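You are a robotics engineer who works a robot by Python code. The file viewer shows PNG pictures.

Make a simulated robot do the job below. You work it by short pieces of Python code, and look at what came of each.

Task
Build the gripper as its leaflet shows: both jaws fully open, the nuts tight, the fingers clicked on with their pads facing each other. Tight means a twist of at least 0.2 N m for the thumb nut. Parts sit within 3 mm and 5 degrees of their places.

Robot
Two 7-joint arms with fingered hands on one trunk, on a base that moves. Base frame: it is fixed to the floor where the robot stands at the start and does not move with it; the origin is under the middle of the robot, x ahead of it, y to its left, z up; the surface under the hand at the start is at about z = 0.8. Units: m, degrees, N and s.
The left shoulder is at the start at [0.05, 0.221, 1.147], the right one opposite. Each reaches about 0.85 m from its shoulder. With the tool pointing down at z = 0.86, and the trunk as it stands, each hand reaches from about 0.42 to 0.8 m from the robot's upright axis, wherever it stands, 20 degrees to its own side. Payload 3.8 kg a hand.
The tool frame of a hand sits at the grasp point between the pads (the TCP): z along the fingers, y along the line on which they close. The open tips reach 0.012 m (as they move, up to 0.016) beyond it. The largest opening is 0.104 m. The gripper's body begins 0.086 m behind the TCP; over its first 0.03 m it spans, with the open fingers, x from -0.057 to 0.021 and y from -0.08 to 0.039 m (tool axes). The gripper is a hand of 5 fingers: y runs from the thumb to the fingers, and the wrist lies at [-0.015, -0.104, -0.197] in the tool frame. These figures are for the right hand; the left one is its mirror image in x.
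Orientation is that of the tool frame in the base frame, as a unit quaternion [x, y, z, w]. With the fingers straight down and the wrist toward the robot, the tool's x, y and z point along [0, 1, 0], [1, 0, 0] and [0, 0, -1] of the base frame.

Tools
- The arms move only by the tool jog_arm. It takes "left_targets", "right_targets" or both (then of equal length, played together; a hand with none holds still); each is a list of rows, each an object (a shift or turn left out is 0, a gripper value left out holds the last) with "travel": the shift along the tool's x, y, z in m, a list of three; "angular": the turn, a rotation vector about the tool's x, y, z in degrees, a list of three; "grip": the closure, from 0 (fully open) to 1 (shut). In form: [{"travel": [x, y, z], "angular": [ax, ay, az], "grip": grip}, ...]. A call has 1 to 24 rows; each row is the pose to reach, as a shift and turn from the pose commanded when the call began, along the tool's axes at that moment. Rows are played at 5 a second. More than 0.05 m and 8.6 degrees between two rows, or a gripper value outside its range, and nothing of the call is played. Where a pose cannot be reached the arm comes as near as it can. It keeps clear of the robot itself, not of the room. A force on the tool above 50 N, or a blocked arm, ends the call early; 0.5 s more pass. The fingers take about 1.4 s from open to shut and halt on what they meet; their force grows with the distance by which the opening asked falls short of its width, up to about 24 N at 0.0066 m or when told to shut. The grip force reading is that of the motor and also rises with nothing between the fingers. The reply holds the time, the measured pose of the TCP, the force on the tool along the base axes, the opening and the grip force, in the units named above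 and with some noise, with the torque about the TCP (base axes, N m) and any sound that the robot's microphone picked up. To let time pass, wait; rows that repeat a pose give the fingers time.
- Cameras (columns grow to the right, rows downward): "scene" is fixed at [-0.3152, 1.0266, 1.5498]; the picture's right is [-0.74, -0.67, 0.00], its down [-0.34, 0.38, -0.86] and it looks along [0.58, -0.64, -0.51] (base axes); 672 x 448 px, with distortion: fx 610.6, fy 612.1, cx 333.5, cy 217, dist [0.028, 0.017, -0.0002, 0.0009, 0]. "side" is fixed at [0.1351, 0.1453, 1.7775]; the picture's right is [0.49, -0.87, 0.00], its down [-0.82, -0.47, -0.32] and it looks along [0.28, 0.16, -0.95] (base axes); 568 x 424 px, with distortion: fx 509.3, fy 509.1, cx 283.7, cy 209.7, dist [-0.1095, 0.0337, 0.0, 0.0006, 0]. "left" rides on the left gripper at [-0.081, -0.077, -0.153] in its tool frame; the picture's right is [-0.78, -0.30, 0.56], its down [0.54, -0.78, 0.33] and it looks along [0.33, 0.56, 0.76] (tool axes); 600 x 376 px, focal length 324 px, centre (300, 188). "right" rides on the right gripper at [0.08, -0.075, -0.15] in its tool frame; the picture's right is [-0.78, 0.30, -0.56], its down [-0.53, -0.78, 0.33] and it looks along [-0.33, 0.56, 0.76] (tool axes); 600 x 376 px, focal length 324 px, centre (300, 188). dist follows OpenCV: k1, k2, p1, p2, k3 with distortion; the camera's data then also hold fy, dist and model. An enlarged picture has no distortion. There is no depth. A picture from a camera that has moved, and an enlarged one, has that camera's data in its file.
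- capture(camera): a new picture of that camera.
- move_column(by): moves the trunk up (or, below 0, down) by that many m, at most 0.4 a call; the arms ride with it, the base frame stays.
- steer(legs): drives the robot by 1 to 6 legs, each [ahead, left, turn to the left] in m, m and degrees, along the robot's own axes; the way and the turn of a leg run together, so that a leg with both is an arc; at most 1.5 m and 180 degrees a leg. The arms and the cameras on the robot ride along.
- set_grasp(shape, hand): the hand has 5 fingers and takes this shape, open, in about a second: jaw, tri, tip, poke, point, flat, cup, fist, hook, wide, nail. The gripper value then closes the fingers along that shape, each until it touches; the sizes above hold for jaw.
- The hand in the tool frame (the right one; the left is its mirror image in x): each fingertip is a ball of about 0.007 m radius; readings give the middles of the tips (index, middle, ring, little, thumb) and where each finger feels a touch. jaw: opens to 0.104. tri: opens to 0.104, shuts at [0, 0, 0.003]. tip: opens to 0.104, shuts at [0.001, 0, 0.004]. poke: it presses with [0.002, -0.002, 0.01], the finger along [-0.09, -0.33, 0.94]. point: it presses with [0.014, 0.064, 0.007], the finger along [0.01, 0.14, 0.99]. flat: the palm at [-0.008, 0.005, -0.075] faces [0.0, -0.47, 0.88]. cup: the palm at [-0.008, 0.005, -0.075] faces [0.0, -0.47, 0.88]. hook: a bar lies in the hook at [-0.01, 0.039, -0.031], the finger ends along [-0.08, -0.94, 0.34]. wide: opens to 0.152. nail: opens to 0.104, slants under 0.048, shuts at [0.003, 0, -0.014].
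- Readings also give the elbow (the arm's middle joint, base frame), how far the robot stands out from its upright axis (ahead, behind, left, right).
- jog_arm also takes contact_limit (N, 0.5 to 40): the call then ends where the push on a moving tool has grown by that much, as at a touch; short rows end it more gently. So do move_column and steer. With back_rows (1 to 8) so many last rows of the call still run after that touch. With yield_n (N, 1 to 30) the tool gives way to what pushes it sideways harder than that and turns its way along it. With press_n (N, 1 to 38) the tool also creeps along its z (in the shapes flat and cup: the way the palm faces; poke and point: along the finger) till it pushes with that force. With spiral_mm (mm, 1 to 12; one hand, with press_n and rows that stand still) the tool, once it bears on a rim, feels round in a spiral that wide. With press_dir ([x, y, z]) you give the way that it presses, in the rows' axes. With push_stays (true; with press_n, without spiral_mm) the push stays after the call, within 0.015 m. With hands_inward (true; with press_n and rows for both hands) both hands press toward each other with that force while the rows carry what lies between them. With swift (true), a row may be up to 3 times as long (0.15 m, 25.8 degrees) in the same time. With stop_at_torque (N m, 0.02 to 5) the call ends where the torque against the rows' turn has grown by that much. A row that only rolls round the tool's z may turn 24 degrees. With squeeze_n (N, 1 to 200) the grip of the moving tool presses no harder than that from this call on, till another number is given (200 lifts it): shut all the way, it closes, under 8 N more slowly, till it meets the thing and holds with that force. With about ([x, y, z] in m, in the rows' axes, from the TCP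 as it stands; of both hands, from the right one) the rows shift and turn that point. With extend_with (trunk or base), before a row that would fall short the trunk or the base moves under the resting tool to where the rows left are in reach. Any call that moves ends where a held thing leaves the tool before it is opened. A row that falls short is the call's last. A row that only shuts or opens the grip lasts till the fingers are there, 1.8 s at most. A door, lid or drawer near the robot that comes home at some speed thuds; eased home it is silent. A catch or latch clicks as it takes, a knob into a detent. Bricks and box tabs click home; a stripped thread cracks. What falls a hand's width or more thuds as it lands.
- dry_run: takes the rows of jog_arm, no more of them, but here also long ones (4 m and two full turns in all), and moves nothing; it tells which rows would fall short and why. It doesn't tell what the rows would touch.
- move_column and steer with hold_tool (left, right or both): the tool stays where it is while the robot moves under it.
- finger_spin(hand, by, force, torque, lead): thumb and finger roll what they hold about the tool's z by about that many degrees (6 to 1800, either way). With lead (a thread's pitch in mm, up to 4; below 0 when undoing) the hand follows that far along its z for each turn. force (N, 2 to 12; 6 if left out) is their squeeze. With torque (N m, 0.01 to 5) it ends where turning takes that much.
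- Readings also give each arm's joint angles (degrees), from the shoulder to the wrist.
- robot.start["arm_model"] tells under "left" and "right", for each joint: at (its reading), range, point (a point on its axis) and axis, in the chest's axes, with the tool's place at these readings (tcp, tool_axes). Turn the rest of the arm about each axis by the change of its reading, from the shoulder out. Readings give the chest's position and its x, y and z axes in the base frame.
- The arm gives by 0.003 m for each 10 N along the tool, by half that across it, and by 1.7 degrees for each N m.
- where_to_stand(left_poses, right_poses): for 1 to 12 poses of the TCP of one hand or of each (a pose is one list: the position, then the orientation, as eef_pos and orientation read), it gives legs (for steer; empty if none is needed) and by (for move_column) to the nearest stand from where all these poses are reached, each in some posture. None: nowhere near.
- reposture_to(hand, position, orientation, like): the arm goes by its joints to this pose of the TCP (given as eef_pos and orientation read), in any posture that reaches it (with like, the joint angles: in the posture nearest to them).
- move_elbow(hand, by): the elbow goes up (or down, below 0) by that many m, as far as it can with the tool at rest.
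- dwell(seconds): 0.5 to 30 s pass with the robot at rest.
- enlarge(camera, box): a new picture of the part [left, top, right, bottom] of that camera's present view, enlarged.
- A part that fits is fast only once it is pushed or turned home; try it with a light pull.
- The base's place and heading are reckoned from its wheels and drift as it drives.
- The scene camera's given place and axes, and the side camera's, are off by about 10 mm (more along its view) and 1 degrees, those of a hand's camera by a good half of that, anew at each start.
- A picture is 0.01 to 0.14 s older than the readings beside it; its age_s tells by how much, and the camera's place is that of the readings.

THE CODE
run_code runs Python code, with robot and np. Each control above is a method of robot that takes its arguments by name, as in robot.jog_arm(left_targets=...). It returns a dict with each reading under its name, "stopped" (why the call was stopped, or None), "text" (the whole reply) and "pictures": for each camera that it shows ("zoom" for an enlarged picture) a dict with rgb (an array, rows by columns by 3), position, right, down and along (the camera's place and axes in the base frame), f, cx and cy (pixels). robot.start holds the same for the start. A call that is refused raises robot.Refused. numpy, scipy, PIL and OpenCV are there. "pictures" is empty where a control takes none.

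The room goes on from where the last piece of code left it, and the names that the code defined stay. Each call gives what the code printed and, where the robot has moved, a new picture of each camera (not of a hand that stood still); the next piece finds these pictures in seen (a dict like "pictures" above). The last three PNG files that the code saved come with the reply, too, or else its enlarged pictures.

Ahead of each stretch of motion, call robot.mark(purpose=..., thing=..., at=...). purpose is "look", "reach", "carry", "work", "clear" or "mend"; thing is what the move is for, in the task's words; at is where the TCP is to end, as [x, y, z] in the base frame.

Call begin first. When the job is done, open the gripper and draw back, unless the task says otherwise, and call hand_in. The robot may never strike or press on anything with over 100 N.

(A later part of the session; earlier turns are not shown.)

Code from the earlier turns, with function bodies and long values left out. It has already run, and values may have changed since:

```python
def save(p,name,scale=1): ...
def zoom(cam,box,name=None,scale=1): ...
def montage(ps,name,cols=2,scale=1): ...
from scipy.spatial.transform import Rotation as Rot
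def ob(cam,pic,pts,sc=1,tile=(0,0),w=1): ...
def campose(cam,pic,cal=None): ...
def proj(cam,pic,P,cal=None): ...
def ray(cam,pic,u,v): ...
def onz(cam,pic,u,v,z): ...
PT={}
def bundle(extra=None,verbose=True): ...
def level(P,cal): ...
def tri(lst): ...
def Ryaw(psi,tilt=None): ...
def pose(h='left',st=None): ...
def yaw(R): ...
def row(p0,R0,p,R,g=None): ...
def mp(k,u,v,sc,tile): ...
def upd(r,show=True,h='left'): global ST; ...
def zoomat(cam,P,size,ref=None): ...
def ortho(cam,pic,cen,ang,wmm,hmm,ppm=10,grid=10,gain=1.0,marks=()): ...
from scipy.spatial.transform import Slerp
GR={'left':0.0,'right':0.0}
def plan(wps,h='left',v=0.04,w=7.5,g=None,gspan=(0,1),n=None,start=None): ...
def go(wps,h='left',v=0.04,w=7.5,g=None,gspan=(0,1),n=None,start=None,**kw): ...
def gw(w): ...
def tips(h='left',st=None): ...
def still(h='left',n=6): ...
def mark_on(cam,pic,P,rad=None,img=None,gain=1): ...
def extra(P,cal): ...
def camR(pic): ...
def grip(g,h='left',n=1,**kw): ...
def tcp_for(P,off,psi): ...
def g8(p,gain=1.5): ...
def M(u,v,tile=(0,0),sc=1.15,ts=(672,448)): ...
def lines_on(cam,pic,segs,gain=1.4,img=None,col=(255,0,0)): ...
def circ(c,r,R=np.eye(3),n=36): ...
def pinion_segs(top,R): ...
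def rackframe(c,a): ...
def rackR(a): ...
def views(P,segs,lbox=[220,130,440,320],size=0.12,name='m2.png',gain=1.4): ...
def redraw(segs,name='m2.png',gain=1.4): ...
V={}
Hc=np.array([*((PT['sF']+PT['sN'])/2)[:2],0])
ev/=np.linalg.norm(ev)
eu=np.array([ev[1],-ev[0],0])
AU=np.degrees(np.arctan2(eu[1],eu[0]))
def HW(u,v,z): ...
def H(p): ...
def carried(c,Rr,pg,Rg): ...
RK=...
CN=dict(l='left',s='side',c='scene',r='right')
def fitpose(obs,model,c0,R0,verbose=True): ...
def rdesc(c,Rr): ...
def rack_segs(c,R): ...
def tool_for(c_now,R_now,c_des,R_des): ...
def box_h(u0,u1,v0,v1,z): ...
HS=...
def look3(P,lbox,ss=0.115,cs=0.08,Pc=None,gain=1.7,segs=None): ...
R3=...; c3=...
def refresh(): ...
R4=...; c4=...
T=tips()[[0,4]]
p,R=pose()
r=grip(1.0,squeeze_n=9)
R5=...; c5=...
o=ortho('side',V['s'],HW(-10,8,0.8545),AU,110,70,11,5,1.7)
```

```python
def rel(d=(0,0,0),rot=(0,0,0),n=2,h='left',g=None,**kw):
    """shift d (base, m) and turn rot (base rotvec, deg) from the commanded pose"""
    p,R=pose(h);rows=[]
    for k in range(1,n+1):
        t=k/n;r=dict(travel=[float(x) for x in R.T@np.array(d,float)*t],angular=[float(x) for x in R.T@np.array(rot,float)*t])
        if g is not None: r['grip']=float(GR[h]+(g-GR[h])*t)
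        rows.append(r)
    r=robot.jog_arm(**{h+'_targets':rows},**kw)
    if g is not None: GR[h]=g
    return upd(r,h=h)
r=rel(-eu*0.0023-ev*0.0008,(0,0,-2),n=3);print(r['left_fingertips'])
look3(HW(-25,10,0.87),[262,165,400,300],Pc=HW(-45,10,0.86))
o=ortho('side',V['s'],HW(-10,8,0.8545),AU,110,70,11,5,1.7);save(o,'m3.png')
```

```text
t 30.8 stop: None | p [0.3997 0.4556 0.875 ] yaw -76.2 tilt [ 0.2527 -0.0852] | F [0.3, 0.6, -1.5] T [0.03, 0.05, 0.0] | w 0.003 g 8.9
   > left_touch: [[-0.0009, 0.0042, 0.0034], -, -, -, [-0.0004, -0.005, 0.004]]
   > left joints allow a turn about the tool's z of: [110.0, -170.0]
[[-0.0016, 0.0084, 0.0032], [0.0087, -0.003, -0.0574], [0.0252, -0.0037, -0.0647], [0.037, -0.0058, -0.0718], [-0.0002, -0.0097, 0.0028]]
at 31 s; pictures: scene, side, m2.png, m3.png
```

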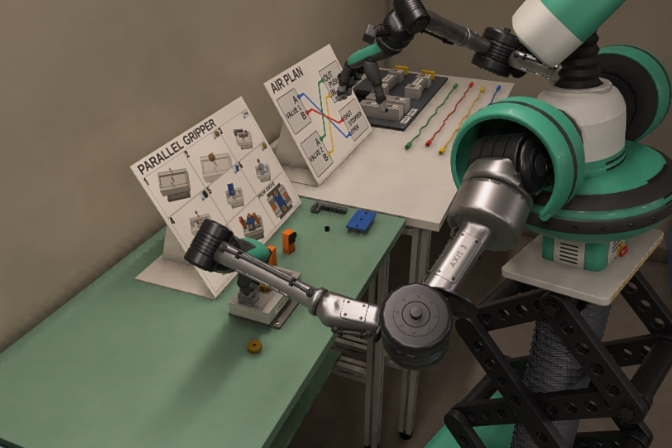

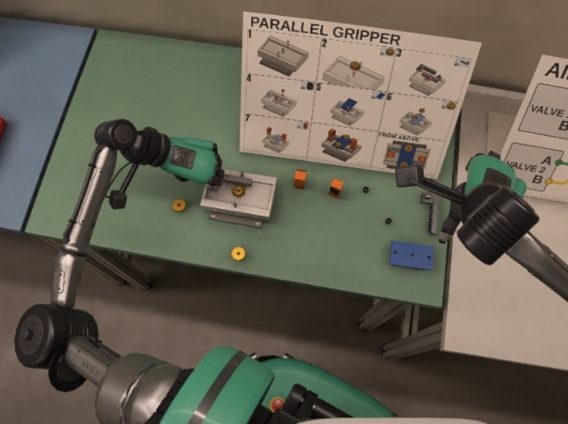

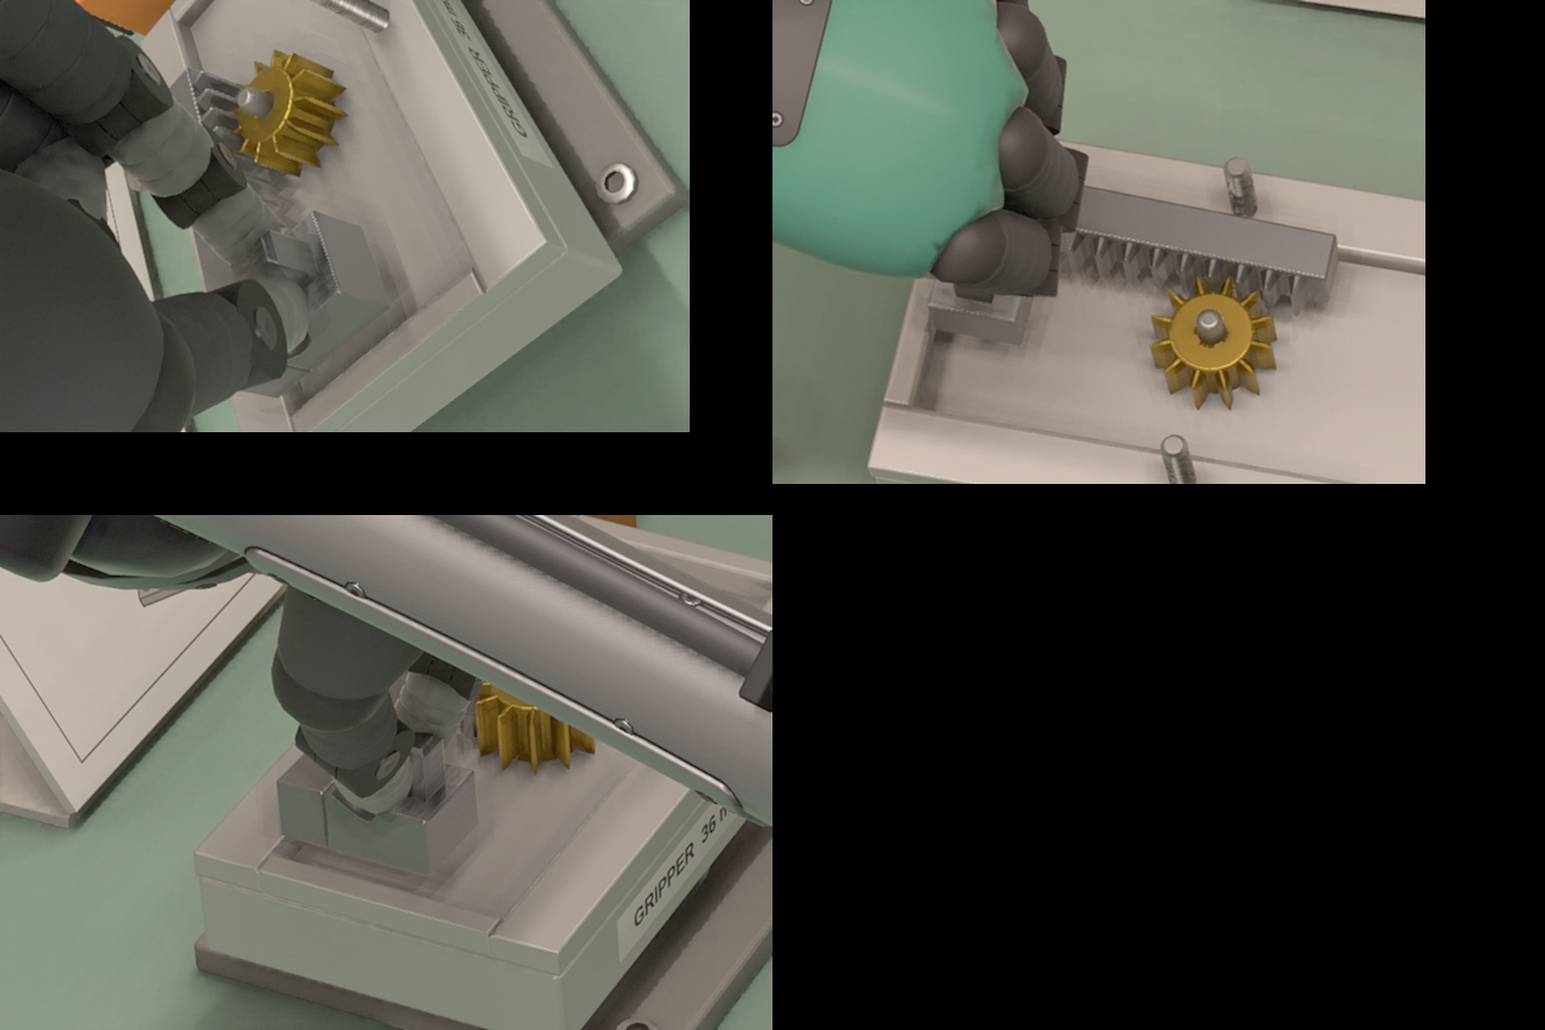

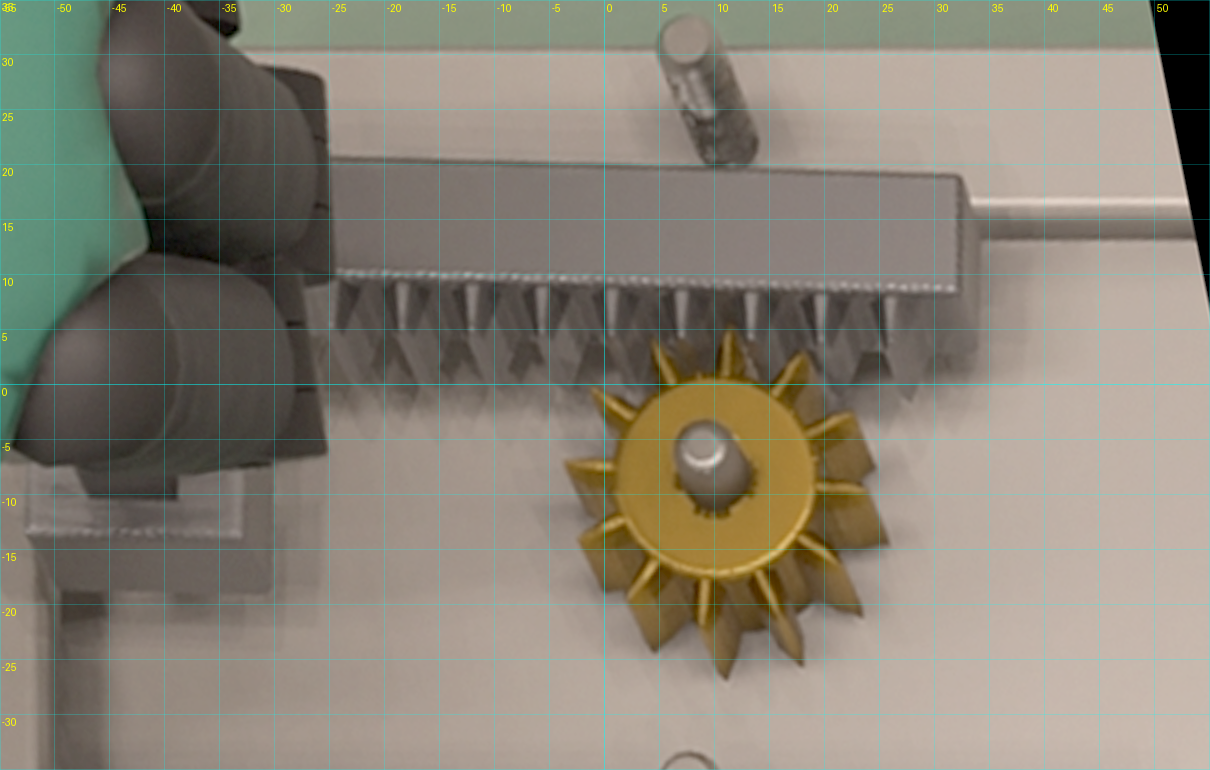

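```python
c6,R6=fitpose([('s','a',1336,237),('s','b',1326,278),('s','d',929,307),('s','e',1016,319),('s','dB',937,334),('s','eB',1023,346),('c','c',277,784),('c','cB',282,835),('c','d',426,822),('c','dB',430,874),('c','e',472,769)],RK,c5,R5)
rdesc(c6,R6)
for n in ('c','cB','a','aB','bB','dB'): print(n,H(c6+R6@np.array(RK[n])/1000))
```

```text
res [ 0.8 -0.6  0.4  0.   0.  -0.6 -0.5  0.4 -0.1 -1.  -0.4  0.   0.  -0.4  0.4  0.2 -0.2 -0.   0.5  0.5  0.3  0.1]
corner [0.4195 0.4714 0.8629] yaw -72.6 pitch(tip up) -0.3 roll(block up) 1.5
c [-59.5684  26.1518 862.9239]
cB [-59.6581  25.7918 849.429 ]
a [ 24.1093  24.2839 862.4172]
aB [ 24.0195  23.9239 848.9223]
bB [ 23.7759  12.9306 849.2172]
dB [-60.4332  -9.1871 850.3673]
at 31 s; pictures: none, as the robot has not moved
```

```python
r=rel(-eu*0.0005-ev*0.0006+[0,0,-0.002],(0,0,1),n=1)
r=rel([0,0,-0.009],n=5,contact_limit=4);print(r['left_fingertips'])
look3(HW(-25,10,0.86),[262,165,400,300],Pc=HW(-45,10,0.86),segs=rack_segs(HW(-62,25.5,0.8545),rackR(AU)))
```

```text
t 31.7 stop: None | p [0.3985 0.4544 0.8732] yaw -75.4 tilt [ 0.2491 -0.0801] | F [-0.9, 0.6, -2.1] T [0.06, 0.02, 0.04] | w 0.003 g 9.1
   > left_touch: [[-0.001, 0.0044, 0.003], -, -, -, [-0.0001, -0.0049, 0.0041]]
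   > left joints allow a turn about the tool's z of: [110.0, -170.0]
t 33.6 stop: stopped in row 5 (left hand): the force on the tool changed by as much as was asked; the commanded pose now lies on the row's line, as far along as the tool got | p [0.3986 0.456  0.8658] yaw -75.4 tilt [ 0.251  -0.0798] | F [0.9, 0.6, -0.9] T [0.04, 0.03, 0.0] | w 0.0035 g 8.6
   > left_touch: [[-0.0009, 0.0045, 0.0036], -, -, -, [-0.0004, -0.0057, 0.0034]]
   > left joints allow a turn about the tool's z of: [110.0, -170.0]
   > stopped in row 5 (left hand): the force on the tool changed by as much as was asked; the commanded pose now lies on the row's line, as far along as the tool got
[[-0.0016, 0.0084, 0.0032], [0.0087, -0.003, -0.0574], [0.0252, -0.0037, -0.0647], [0.037, -0.0058, -0.0718], [-0.0007, -0.0108, 0.0027]]
at 34 s; pictures: scene, left, side, m2.png
```

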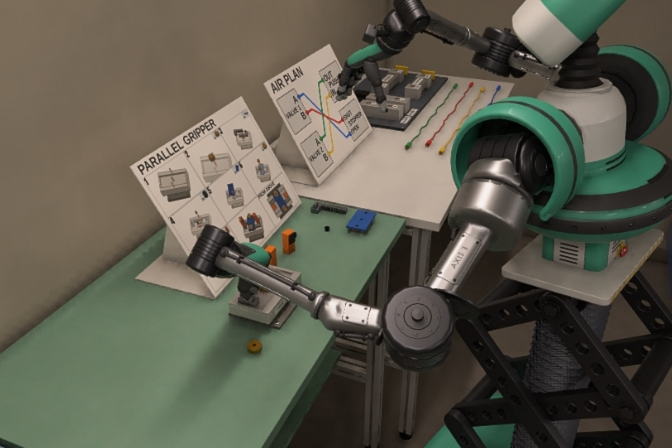

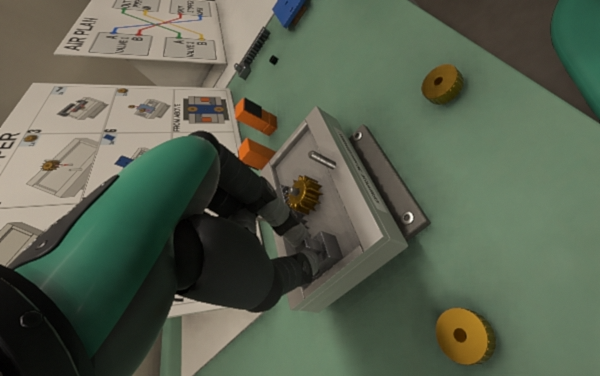

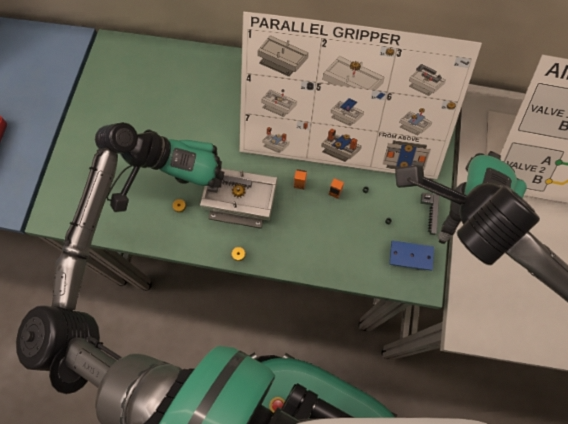

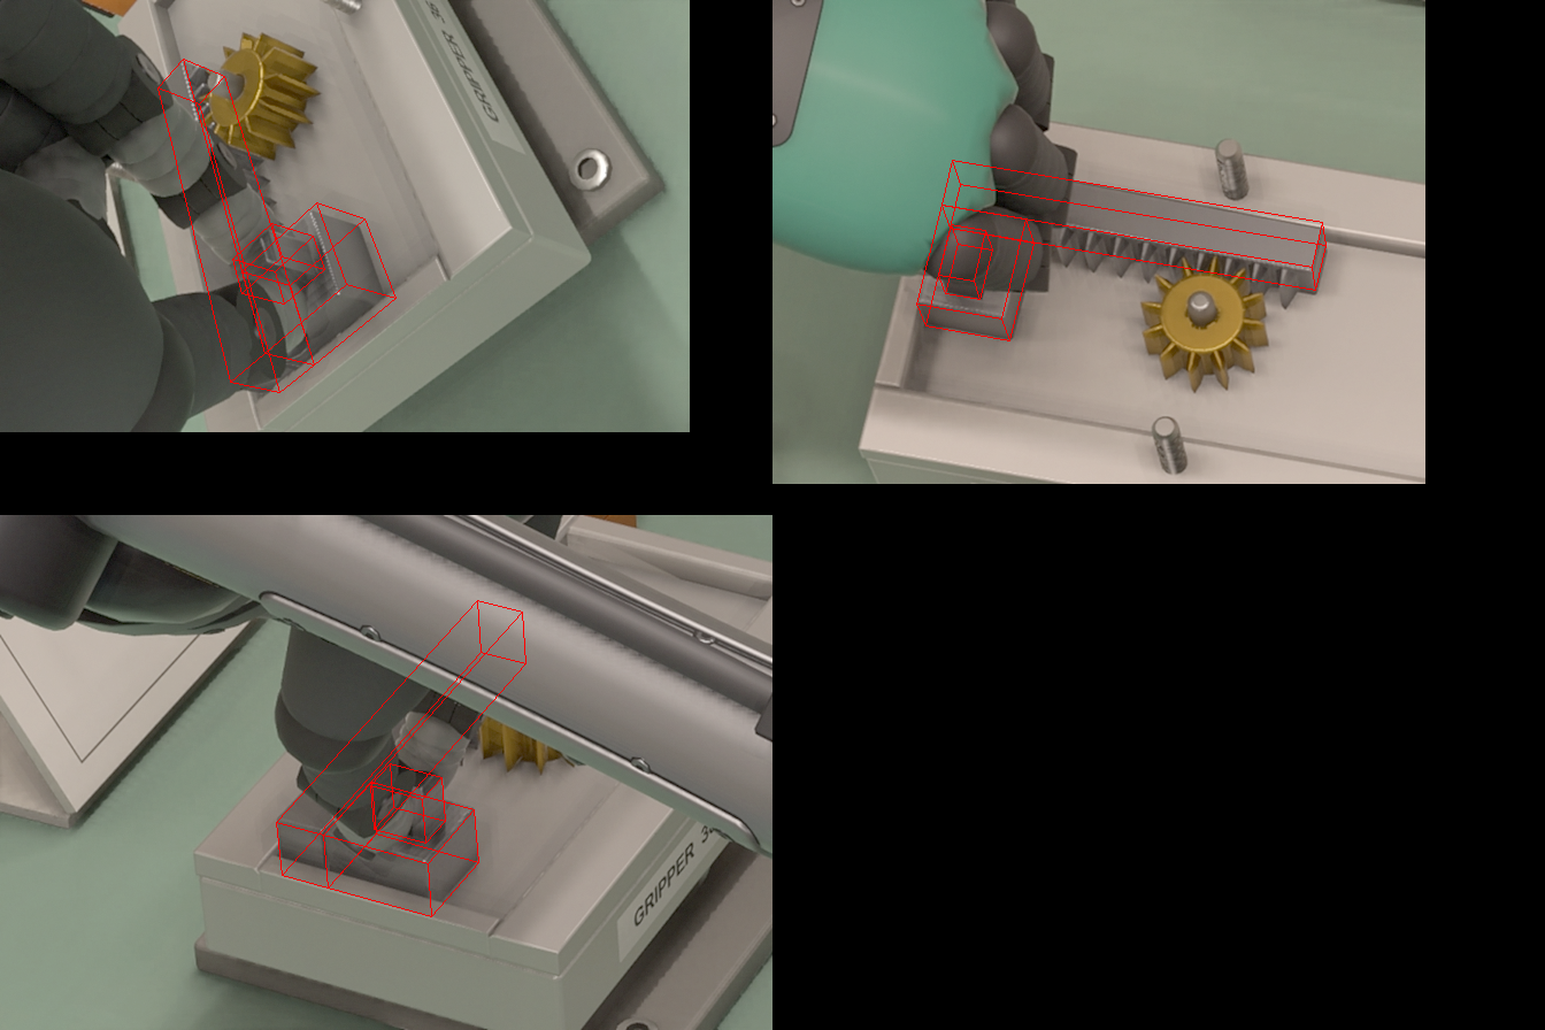

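```python
pr,Rr0=pose('right');picr=robot.start['pictures']['right'];CTr=Rr0.T@(picr['position']-pr);RCr=Rr0.T@camR(picr)
for psi,tilt,pos in ((45,25,(0.42,-0.22,1.14)),(55,30,(0.42,-0.22,1.14)),(40,30,(0.42,-0.22,1.14))):
    Rn=Ryaw(psi)@Rot.from_euler('x',-tilt,degrees=True).as_matrix()
    o=np.array(pos)+Rn@CTr;Rc=Rn@RCr;q=(PT['sC']-o)@Rc
    print(psi,tilt,Rn[:,2],o,300+324*q[0]/q[2],188+324*q[1]/q[2],q[2])
    print(robot.dry_run(right_targets=[row(pr,Rr0,pos,Rn)])['text'][:200])
```

```text
45 25 [ 0.2988  0.2988 -0.9063] [ 0.27   -0.2566  1.2434] -14.303020402871425 16.959282333162264 0.5230218090929015
right hand would fall short: row 1 (row 1: joint 7 at its end (1 is at the shoulder); short by 0.033 m and 6.0 degrees; another posture of the arm reaches the last pose; with extend_with the robot loo
55 30 [ 0.2868  0.4096 -0.866 ] [ 0.2737 -0.2891  1.2315] 49.977974445550274 65.50896890200399 0.6073699117893357
right hand would fall short: row 1 (row 1: joint 7 at its end (1 is at the shoulder); short by 0.055 m and 13.0 degrees; another posture of the arm reaches the last pose; with extend_with the robot lo
40 30 [ 0.383   0.3214 -0.866 ] [ 0.2608 -0.2489  1.2315] -84.41378116364052 25.092866724117158 0.47121492435028556
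right hand would fall short: row 1 (row 1: joint 7 at its end (1 is at the shoulder); short by 0.022 m and 4.0 degrees; another posture of the arm reaches the last pose; with extend_with the robot loo
at 34 s; pictures: scene, side
```

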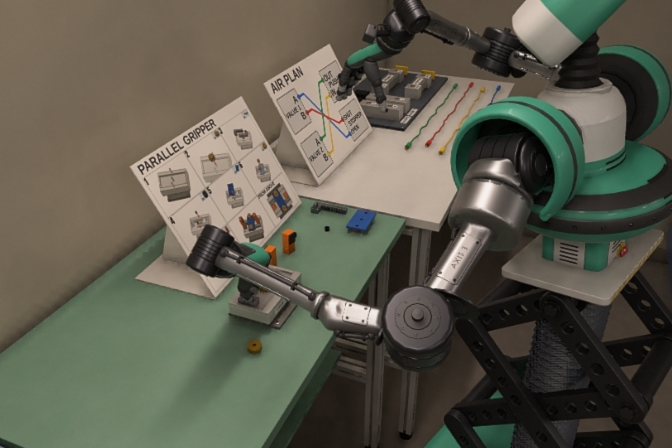

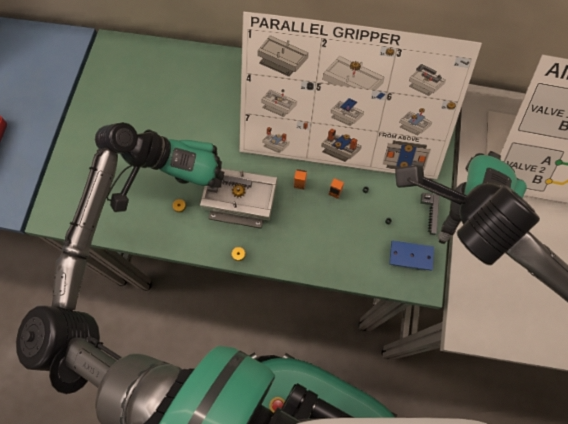

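```python
for psi,pos in ((0,(0.46,-0.25,1.13)),(-15,(0.46,-0.25,1.13))):
    rows=plan([(pos,psi)],'right')
    print(len(rows),robot.dry_run(right_targets=rows)['text'][:300])
e1,e2,a2=rackframe(PT['r2c'] if 'r2c' in PT else onz(*mp('rR2',575,576,1.3,(0,1)),PT['r2a'][2]),PT['r2a'])
c_r2=onz(*mp('rR2',575,576,1.3,(0,1)),PT['r2a'][2]);peg2=c_r2+0.0095*e1+0.0255*e2;print(c_r2,a2,peg2,PT['r2p'])
V['s']=zoomat('side',peg2-0.03*np.array([1,0.35,0]),0.16);V['c']=zoomat('scene',peg2-0.03*np.array([1,0.35,0]),0.14);V['r']=zoom('right',[175,190,265,270])
montage([lines_on(CN[k],V[k],rack_segs(c_r2,rackR(a2))) for k in 'rsc'],'m2.png',2,1.15)
```

```text
10 every row is in reach
right fingertips at the last pose, as now bent (base frame): [[0.517, -0.244, 1.126], [0.518, -0.261, 1.125], [0.518, -0.278, 1.129], [0.516, -0.293, 1.148], [0.4, -0.25, 1.127]]
10 every row is in reach
right fingertips at the last pose, as now bent (base frame): [[0.517, -0.259, 1.126], [0.514, -0.275, 1.125], [0.509, -0.292, 1.129], [0.503, -0.306, 1.148], [0.402, -0.234, 1.127]]
[0.6156 0.0521 0.815 ] -160.5436008362603 [0.5982 0.073  0.815 ] [0.5972 0.0735 0.8282]
at 34 s; pictures: scene, side, m2.png
```

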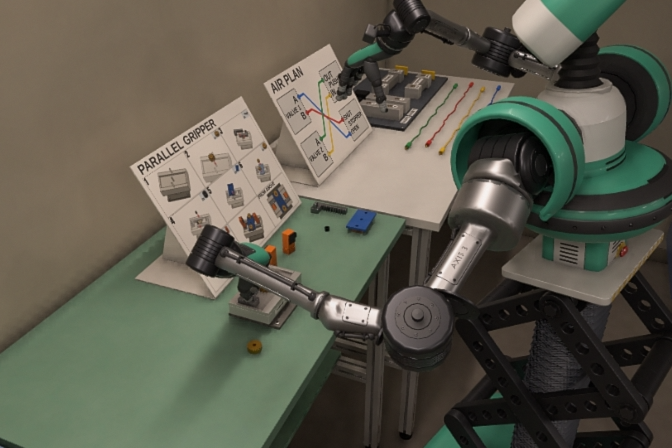

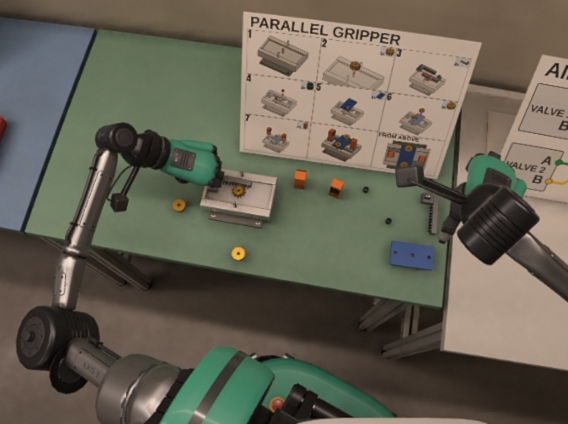

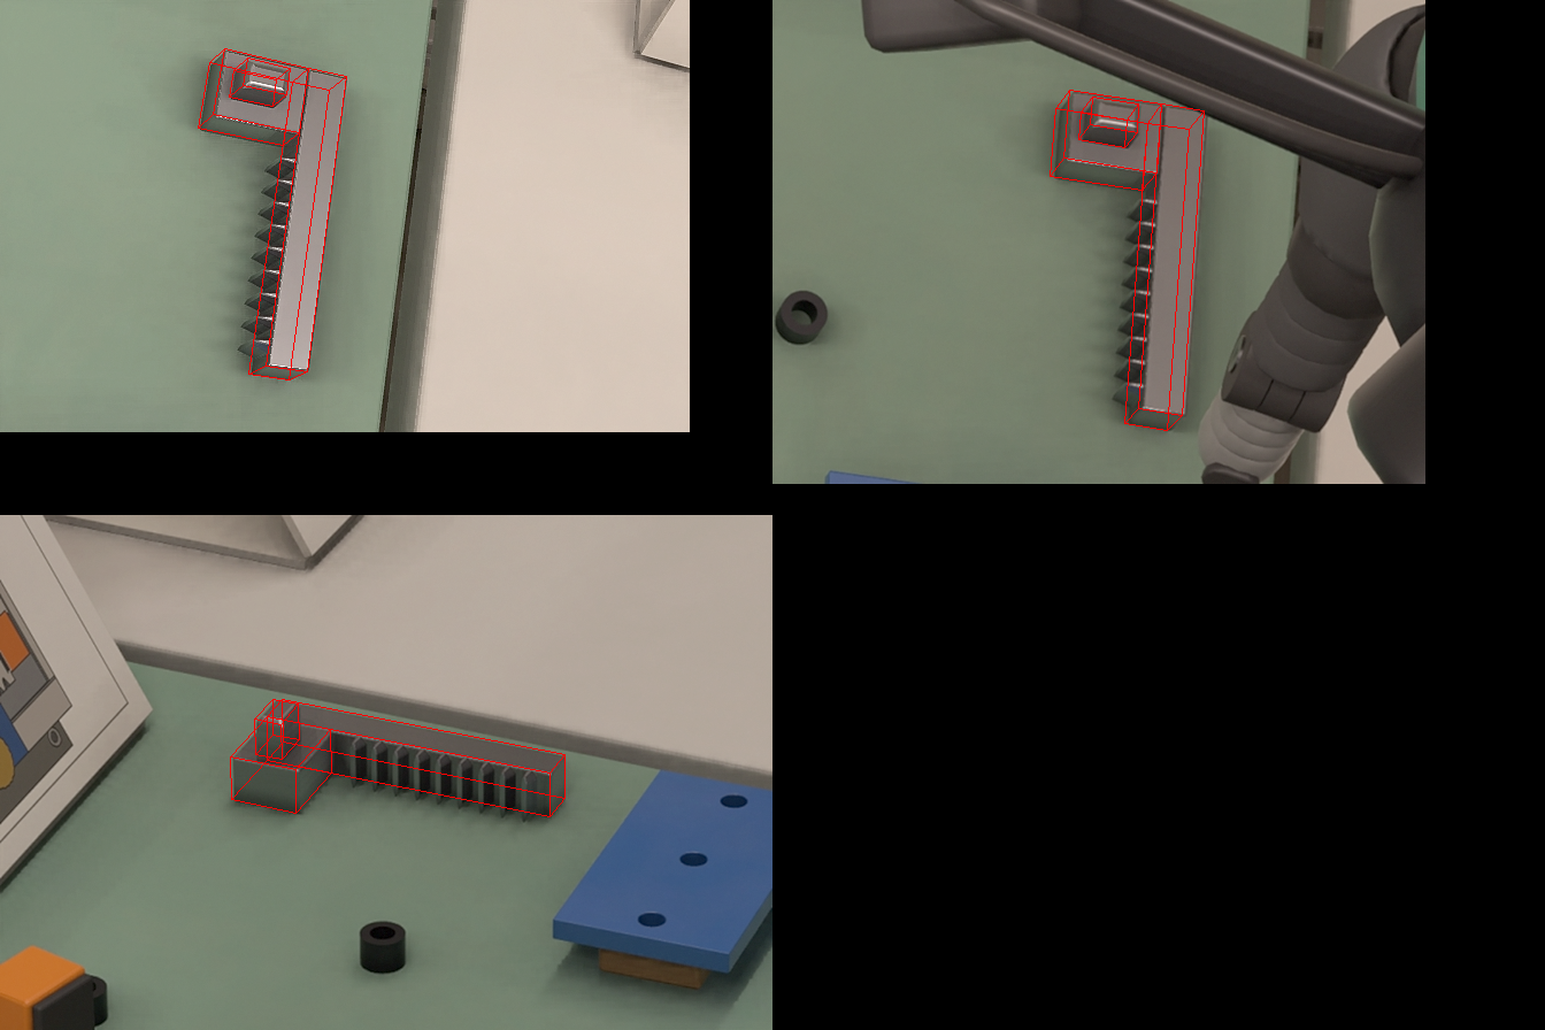

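```python
robot.mark(purpose='clear',thing='first rack',at=list(pose()[0]+[0,0,0.04]))
r=grip(gw(0.024))
psi2=a2+180
tg=tcp_for(peg2+[0,0,0.0115],[0.001,-0.001,0],psi2)
robot.mark(purpose='reach',thing='second rack',at=list(tg))
p,R=pose();sl=Slerp([0,1],Rot.from_matrix([R,Ryaw(psi2)]))
L=plan([(p+[-0.004,0.002,0.025],sl(0.0).as_matrix()),(p+[0,-0.04,0.058],sl(0.13).as_matrix()),((0.48,0.25,0.935),sl(0.55).as_matrix()),(tg+[-0.02,0.03,0.06],sl(0.93).as_matrix()),(tg+[0,0,0.02],psi2)],v=0.042,w=7.8)
Rr_=plan([((0.46,-0.25,1.13),-10)],'right')
print(len(L),len(Rr_));Rr_=Rr_+[Rr_[-1]]*(len(L)-len(Rr_))
r=upd(robot.jog_arm(left_targets=L,right_targets=Rr_));print(r['right_eef_pos'],r['left_joint angles'])
views(peg2,rack_segs(c_r2,rackR(a2)),lbox=[240,190,420,330])
o=ortho('side',zoomat('side',PT['sC'],0.17),[*Hc[:2],0.8545],AU,150,100,8,10,1.3);save(o,'m3.png')
```

```text
t 35.4 stop: None | p [0.3988 0.4561 0.8654] yaw -75.4 tilt [ 0.251  -0.0798] | F [0.1, 0.3, -0.5] T [0.0, 0.0, 0.01] | w 0.0234 g 0.1
   > left joints allow a turn about the tool's z of: [110.0, -170.0]
15 10
t 39.1 stop: None | p [0.5987 0.071  0.8485] yaw 19.8 tilt [0.0012 0.0016] | F [-0.6, -0.4, -0.1] T [-0.02, -0.05, -0.01] | w 0.0233 g 0.0
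   > left joints allow a turn about the tool's z of: [130.0, -80.0]
   > right joints allow a turn about the tool's z of: [130.0, -40.0]
[0.4599, -0.2513, 1.1272] [53.8, 15.0, -48.4, 88.0, 9.7, -92.5, 62.0]
at 39 s; pictures: scene, right, left, side, m2.png, m3.png
```

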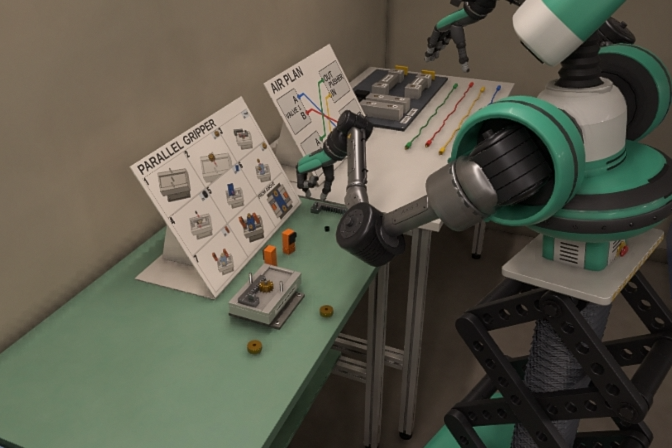

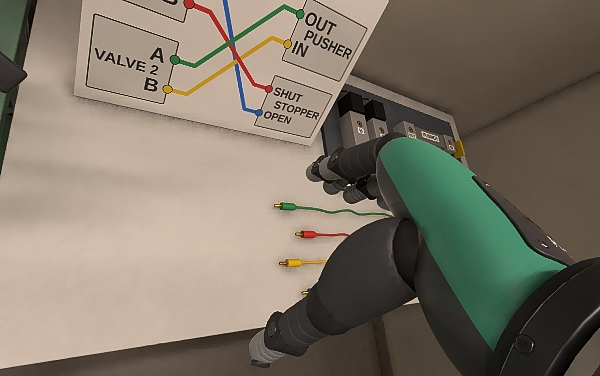

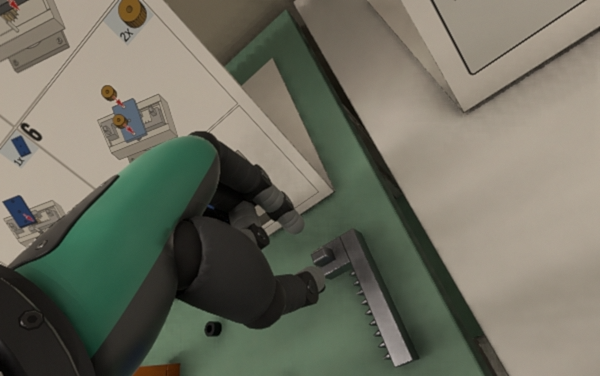

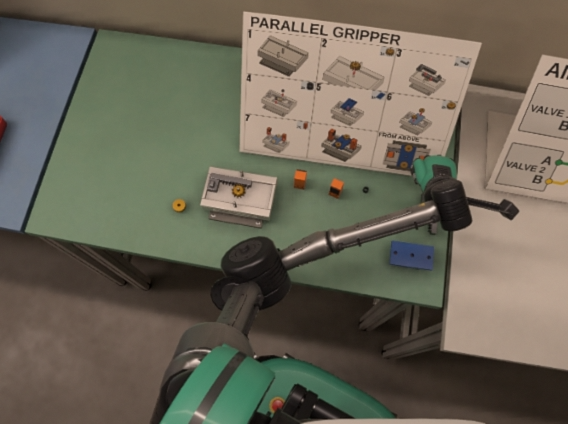

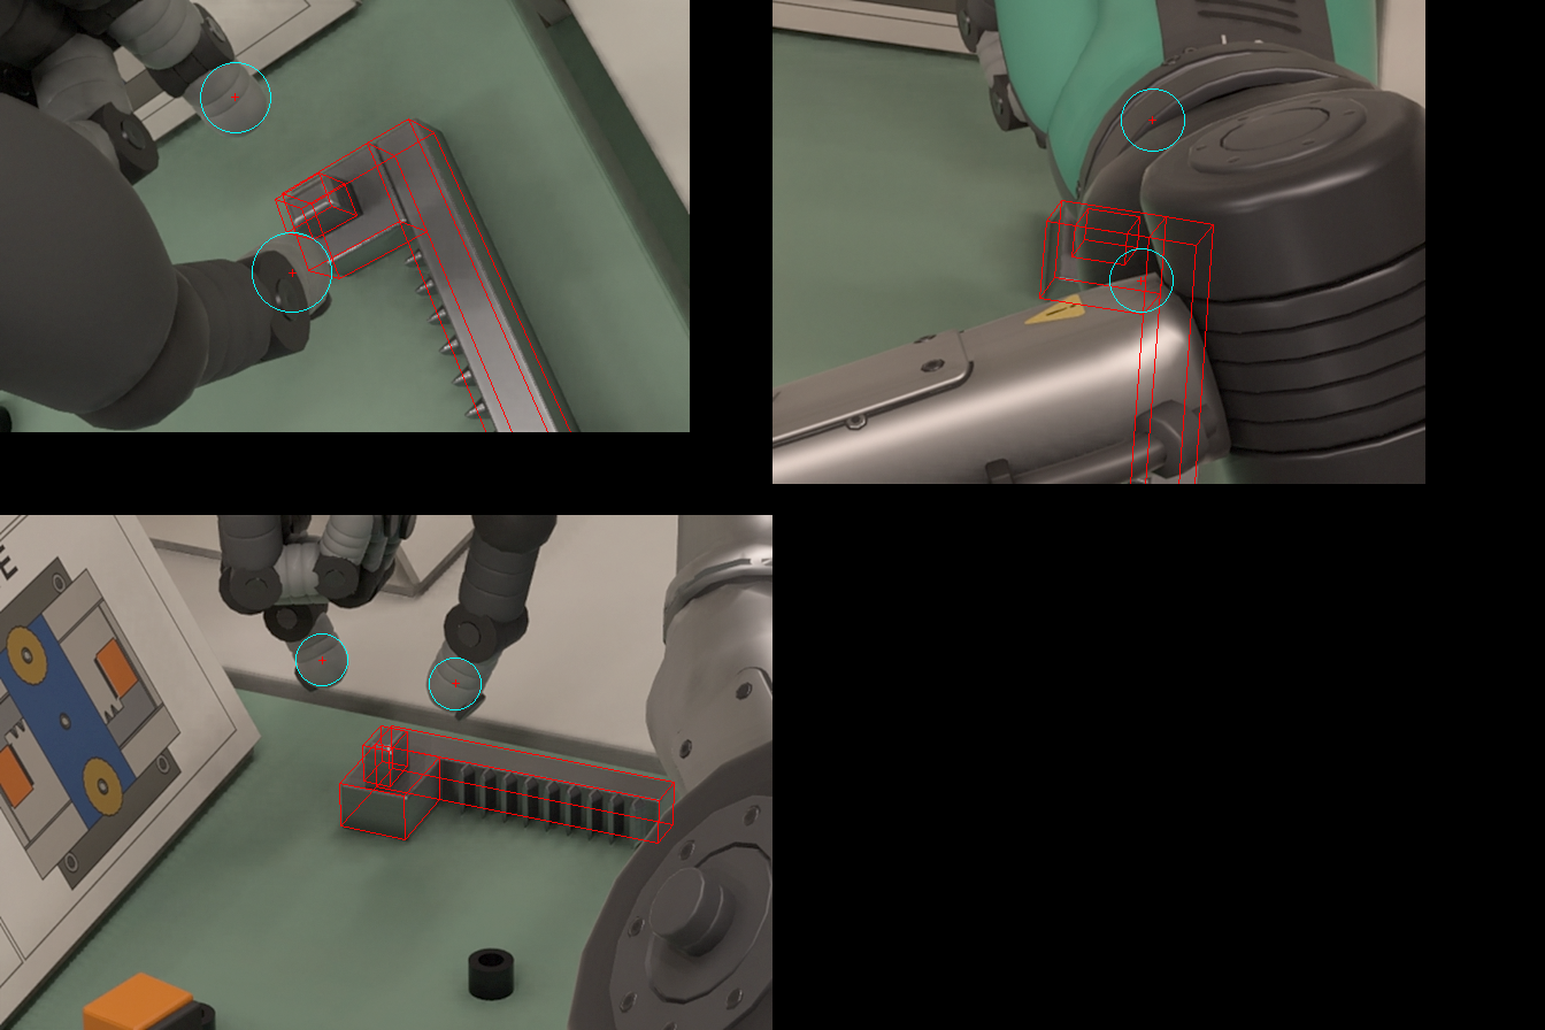

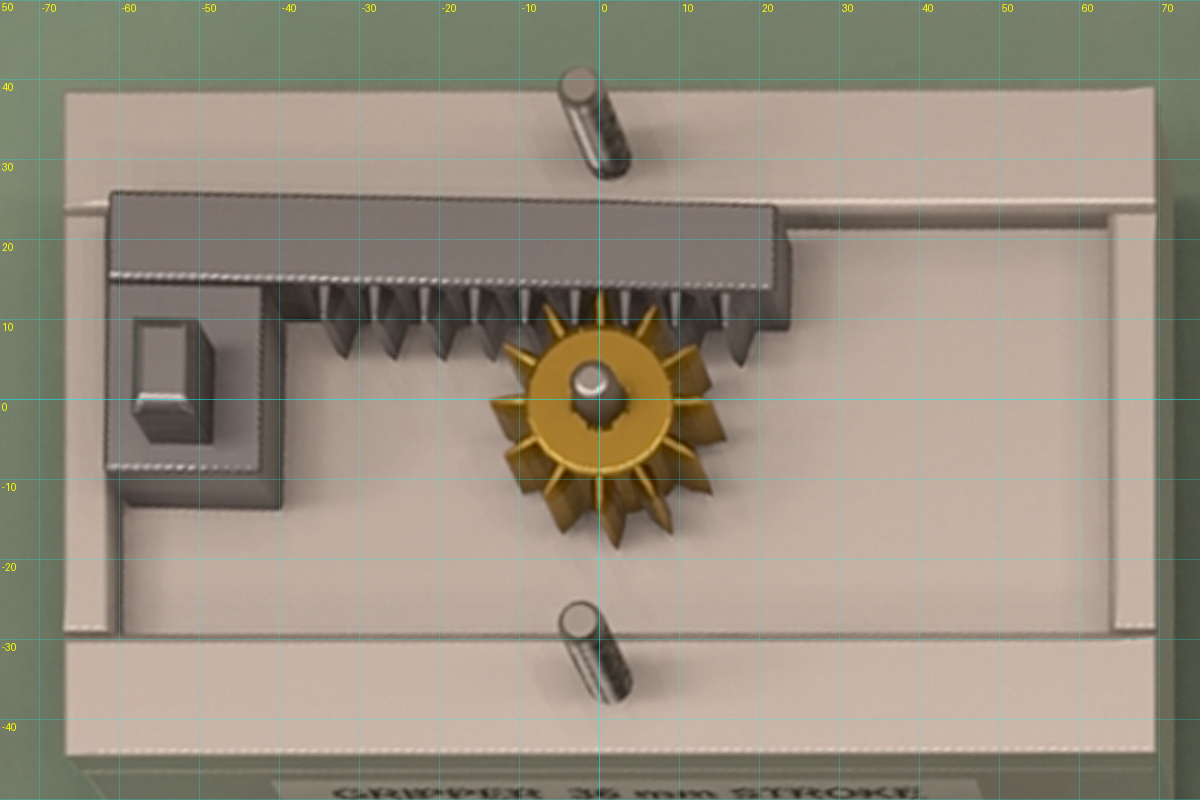

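```python
p,R=pose();print('peg in tool',R.T@(peg2-p));print(refresh());p2,R=pose();print('peg in tool',R.T@(peg2-p2));p=(p+p2)/2
tg=tcp_for(peg2+[0,0,0.0115],[0.001,-0.001,0],psi2);print(tg-p)
r=go([(tg,psi2)],start=(p,R),v=0.006,contact_limit=3)
r=grip(1.0,squeeze_n=10);print(r['left_fingertips'])
views(peg2,rack_segs(c_r2,rackR(a2)),lbox=[240,190,420,376])
```

```text
peg in tool [0.002  0.0001 0.0335]
[ 2.1327 -0.3781  0.5789]
peg in tool [ 0.0032 -0.0019  0.034 ]
[-0.0003  0.0015 -0.0222]
t 40.7 stop: None | p [0.5995 0.0725 0.8252] yaw 19.1 tilt [0. 0.] | F [0.6, 0.1, -0.2] T [0.01, 0.01, 0.02] | w 0.0233 g 0.0
   > left joints allow a turn about the tool's z of: [130.0, -80.0]
t 42.2 stop: None | p [0.5993 0.0724 0.825 ] yaw 19.1 tilt [ 0.0016 -0.0012] | F [-0.8, -0.5, 0.5] T [0.03, -0.02, 0.01] | w 0.0062 g 9.8
   > left_touch: [[0.002, 0.0054, 0.0069], -, -, -, [0.0007, -0.0062, 0.0018]]
   > left joints allow a turn about the tool's z of: [130.0, -80.0]
[[-0.001, 0.007, 0.0042], [0.0083, -0.0042, -0.0518], [0.0247, -0.0073, -0.0599], [0.036, -0.0081, -0.0657], [0.0006, -0.0122, 0.0014]]
at 42 s; pictures: scene, left, side, m2.png
```

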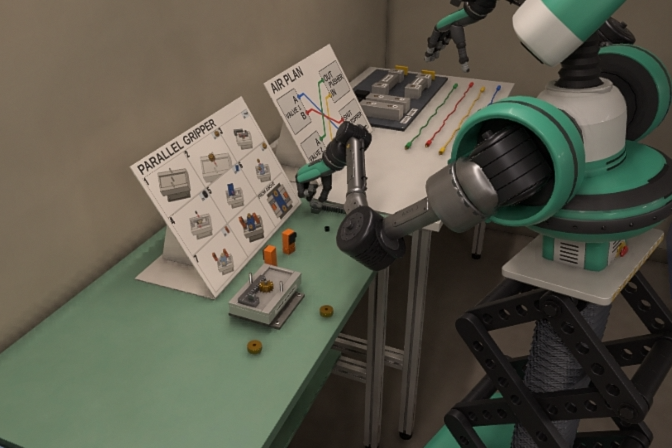

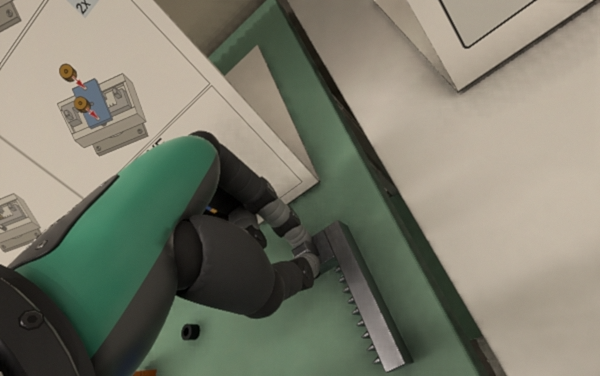

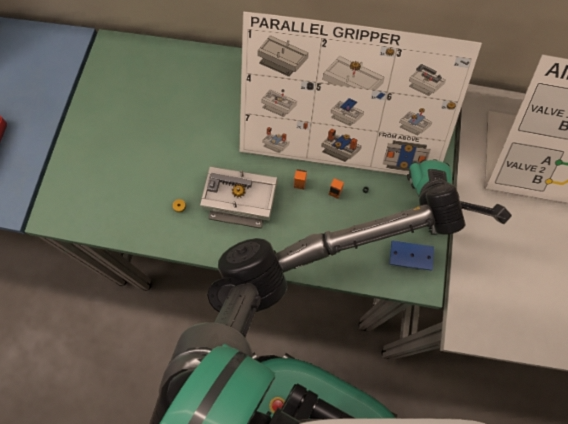

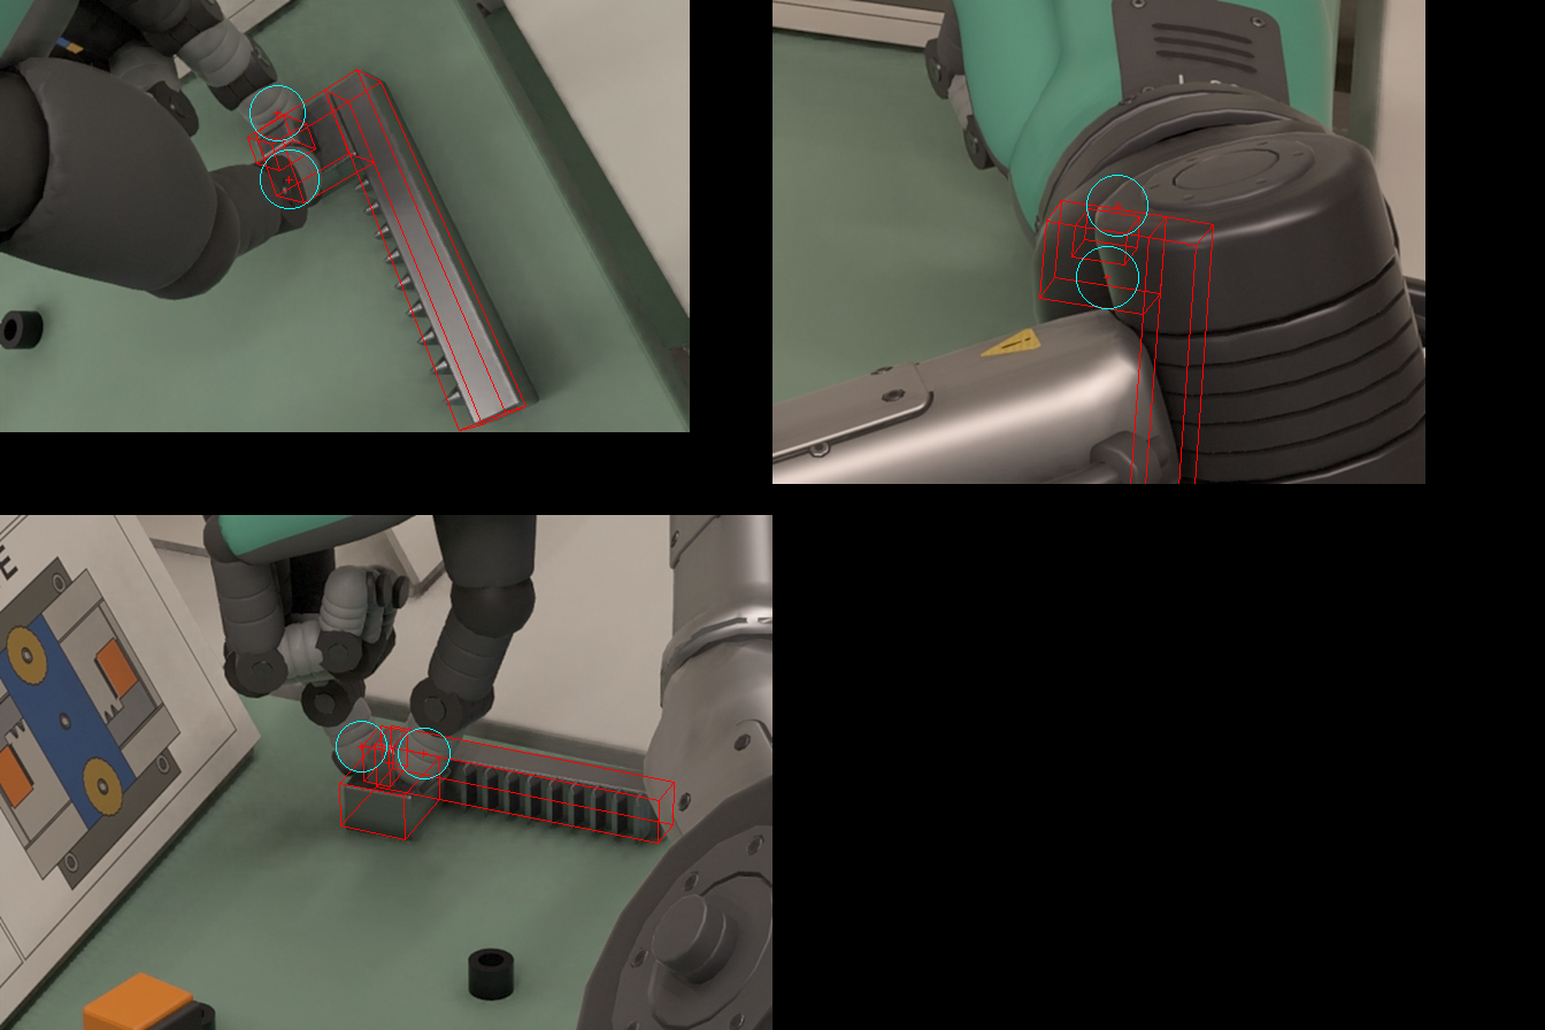

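```python
p,R=pose();pg,Rg=p.copy(),R.copy()
c1,R1=c_r2,rackR(a2)
cdes=HW(61.3,-25.3,0.884+0.0135);Rdes=rackR(AU+180)
pt,Rt=tool_for(c1,R1,cdes,Rdes);print(pt,yaw(Rt))
robot.mark(purpose='carry',thing='second rack',at=list(pt-[0,0,0.043]))
sl=Slerp([0,1],Rot.from_matrix([R,Rt]))
r=go([(p+[0,0,0.02],R),(p+[-0.015,0.015,0.07],sl(0.08).as_matrix()),((0.49,0.23,0.925),sl(0.6).as_matrix()),(pt+[0.003,-0.015,0.008],sl(0.97).as_matrix()),(pt,Rt)],v=0.035,w=7.5)
print(r['left_fingertips'])
c,Rr=carried(c1,R1,pg,Rg)
look3(HW(25,-10,0.885),[240,200,470,376],ss=0.13,cs=0.12,segs=rack_segs(c,Rr))
```

```text
[0.4301 0.3564 0.9075] -71.64739193214756
t 45.7 stop: None | p [0.4315 0.3585 0.9115] yaw -71.5 tilt [-0.0095 -0.0036] | F [0.5, 0.4, -2.1] T [0.01, -0.03, 0.0] | w 0.0059 g 10.2
   > left_touch: [[0.0015, 0.005, 0.0064], -, -, -, [-0.0003, -0.0058, 0.002]]
   > left joints allow a turn about the tool's z of: [130.0, -100.0]
[[-0.001, 0.007, 0.0042], [0.008, -0.0031, -0.0572], [0.0253, -0.0041, -0.0649], [0.0373, -0.0048, -0.0707], [-0.0005, -0.0109, 0.0019]]
at 46 s; pictures: scene, left, side, m2.png
```

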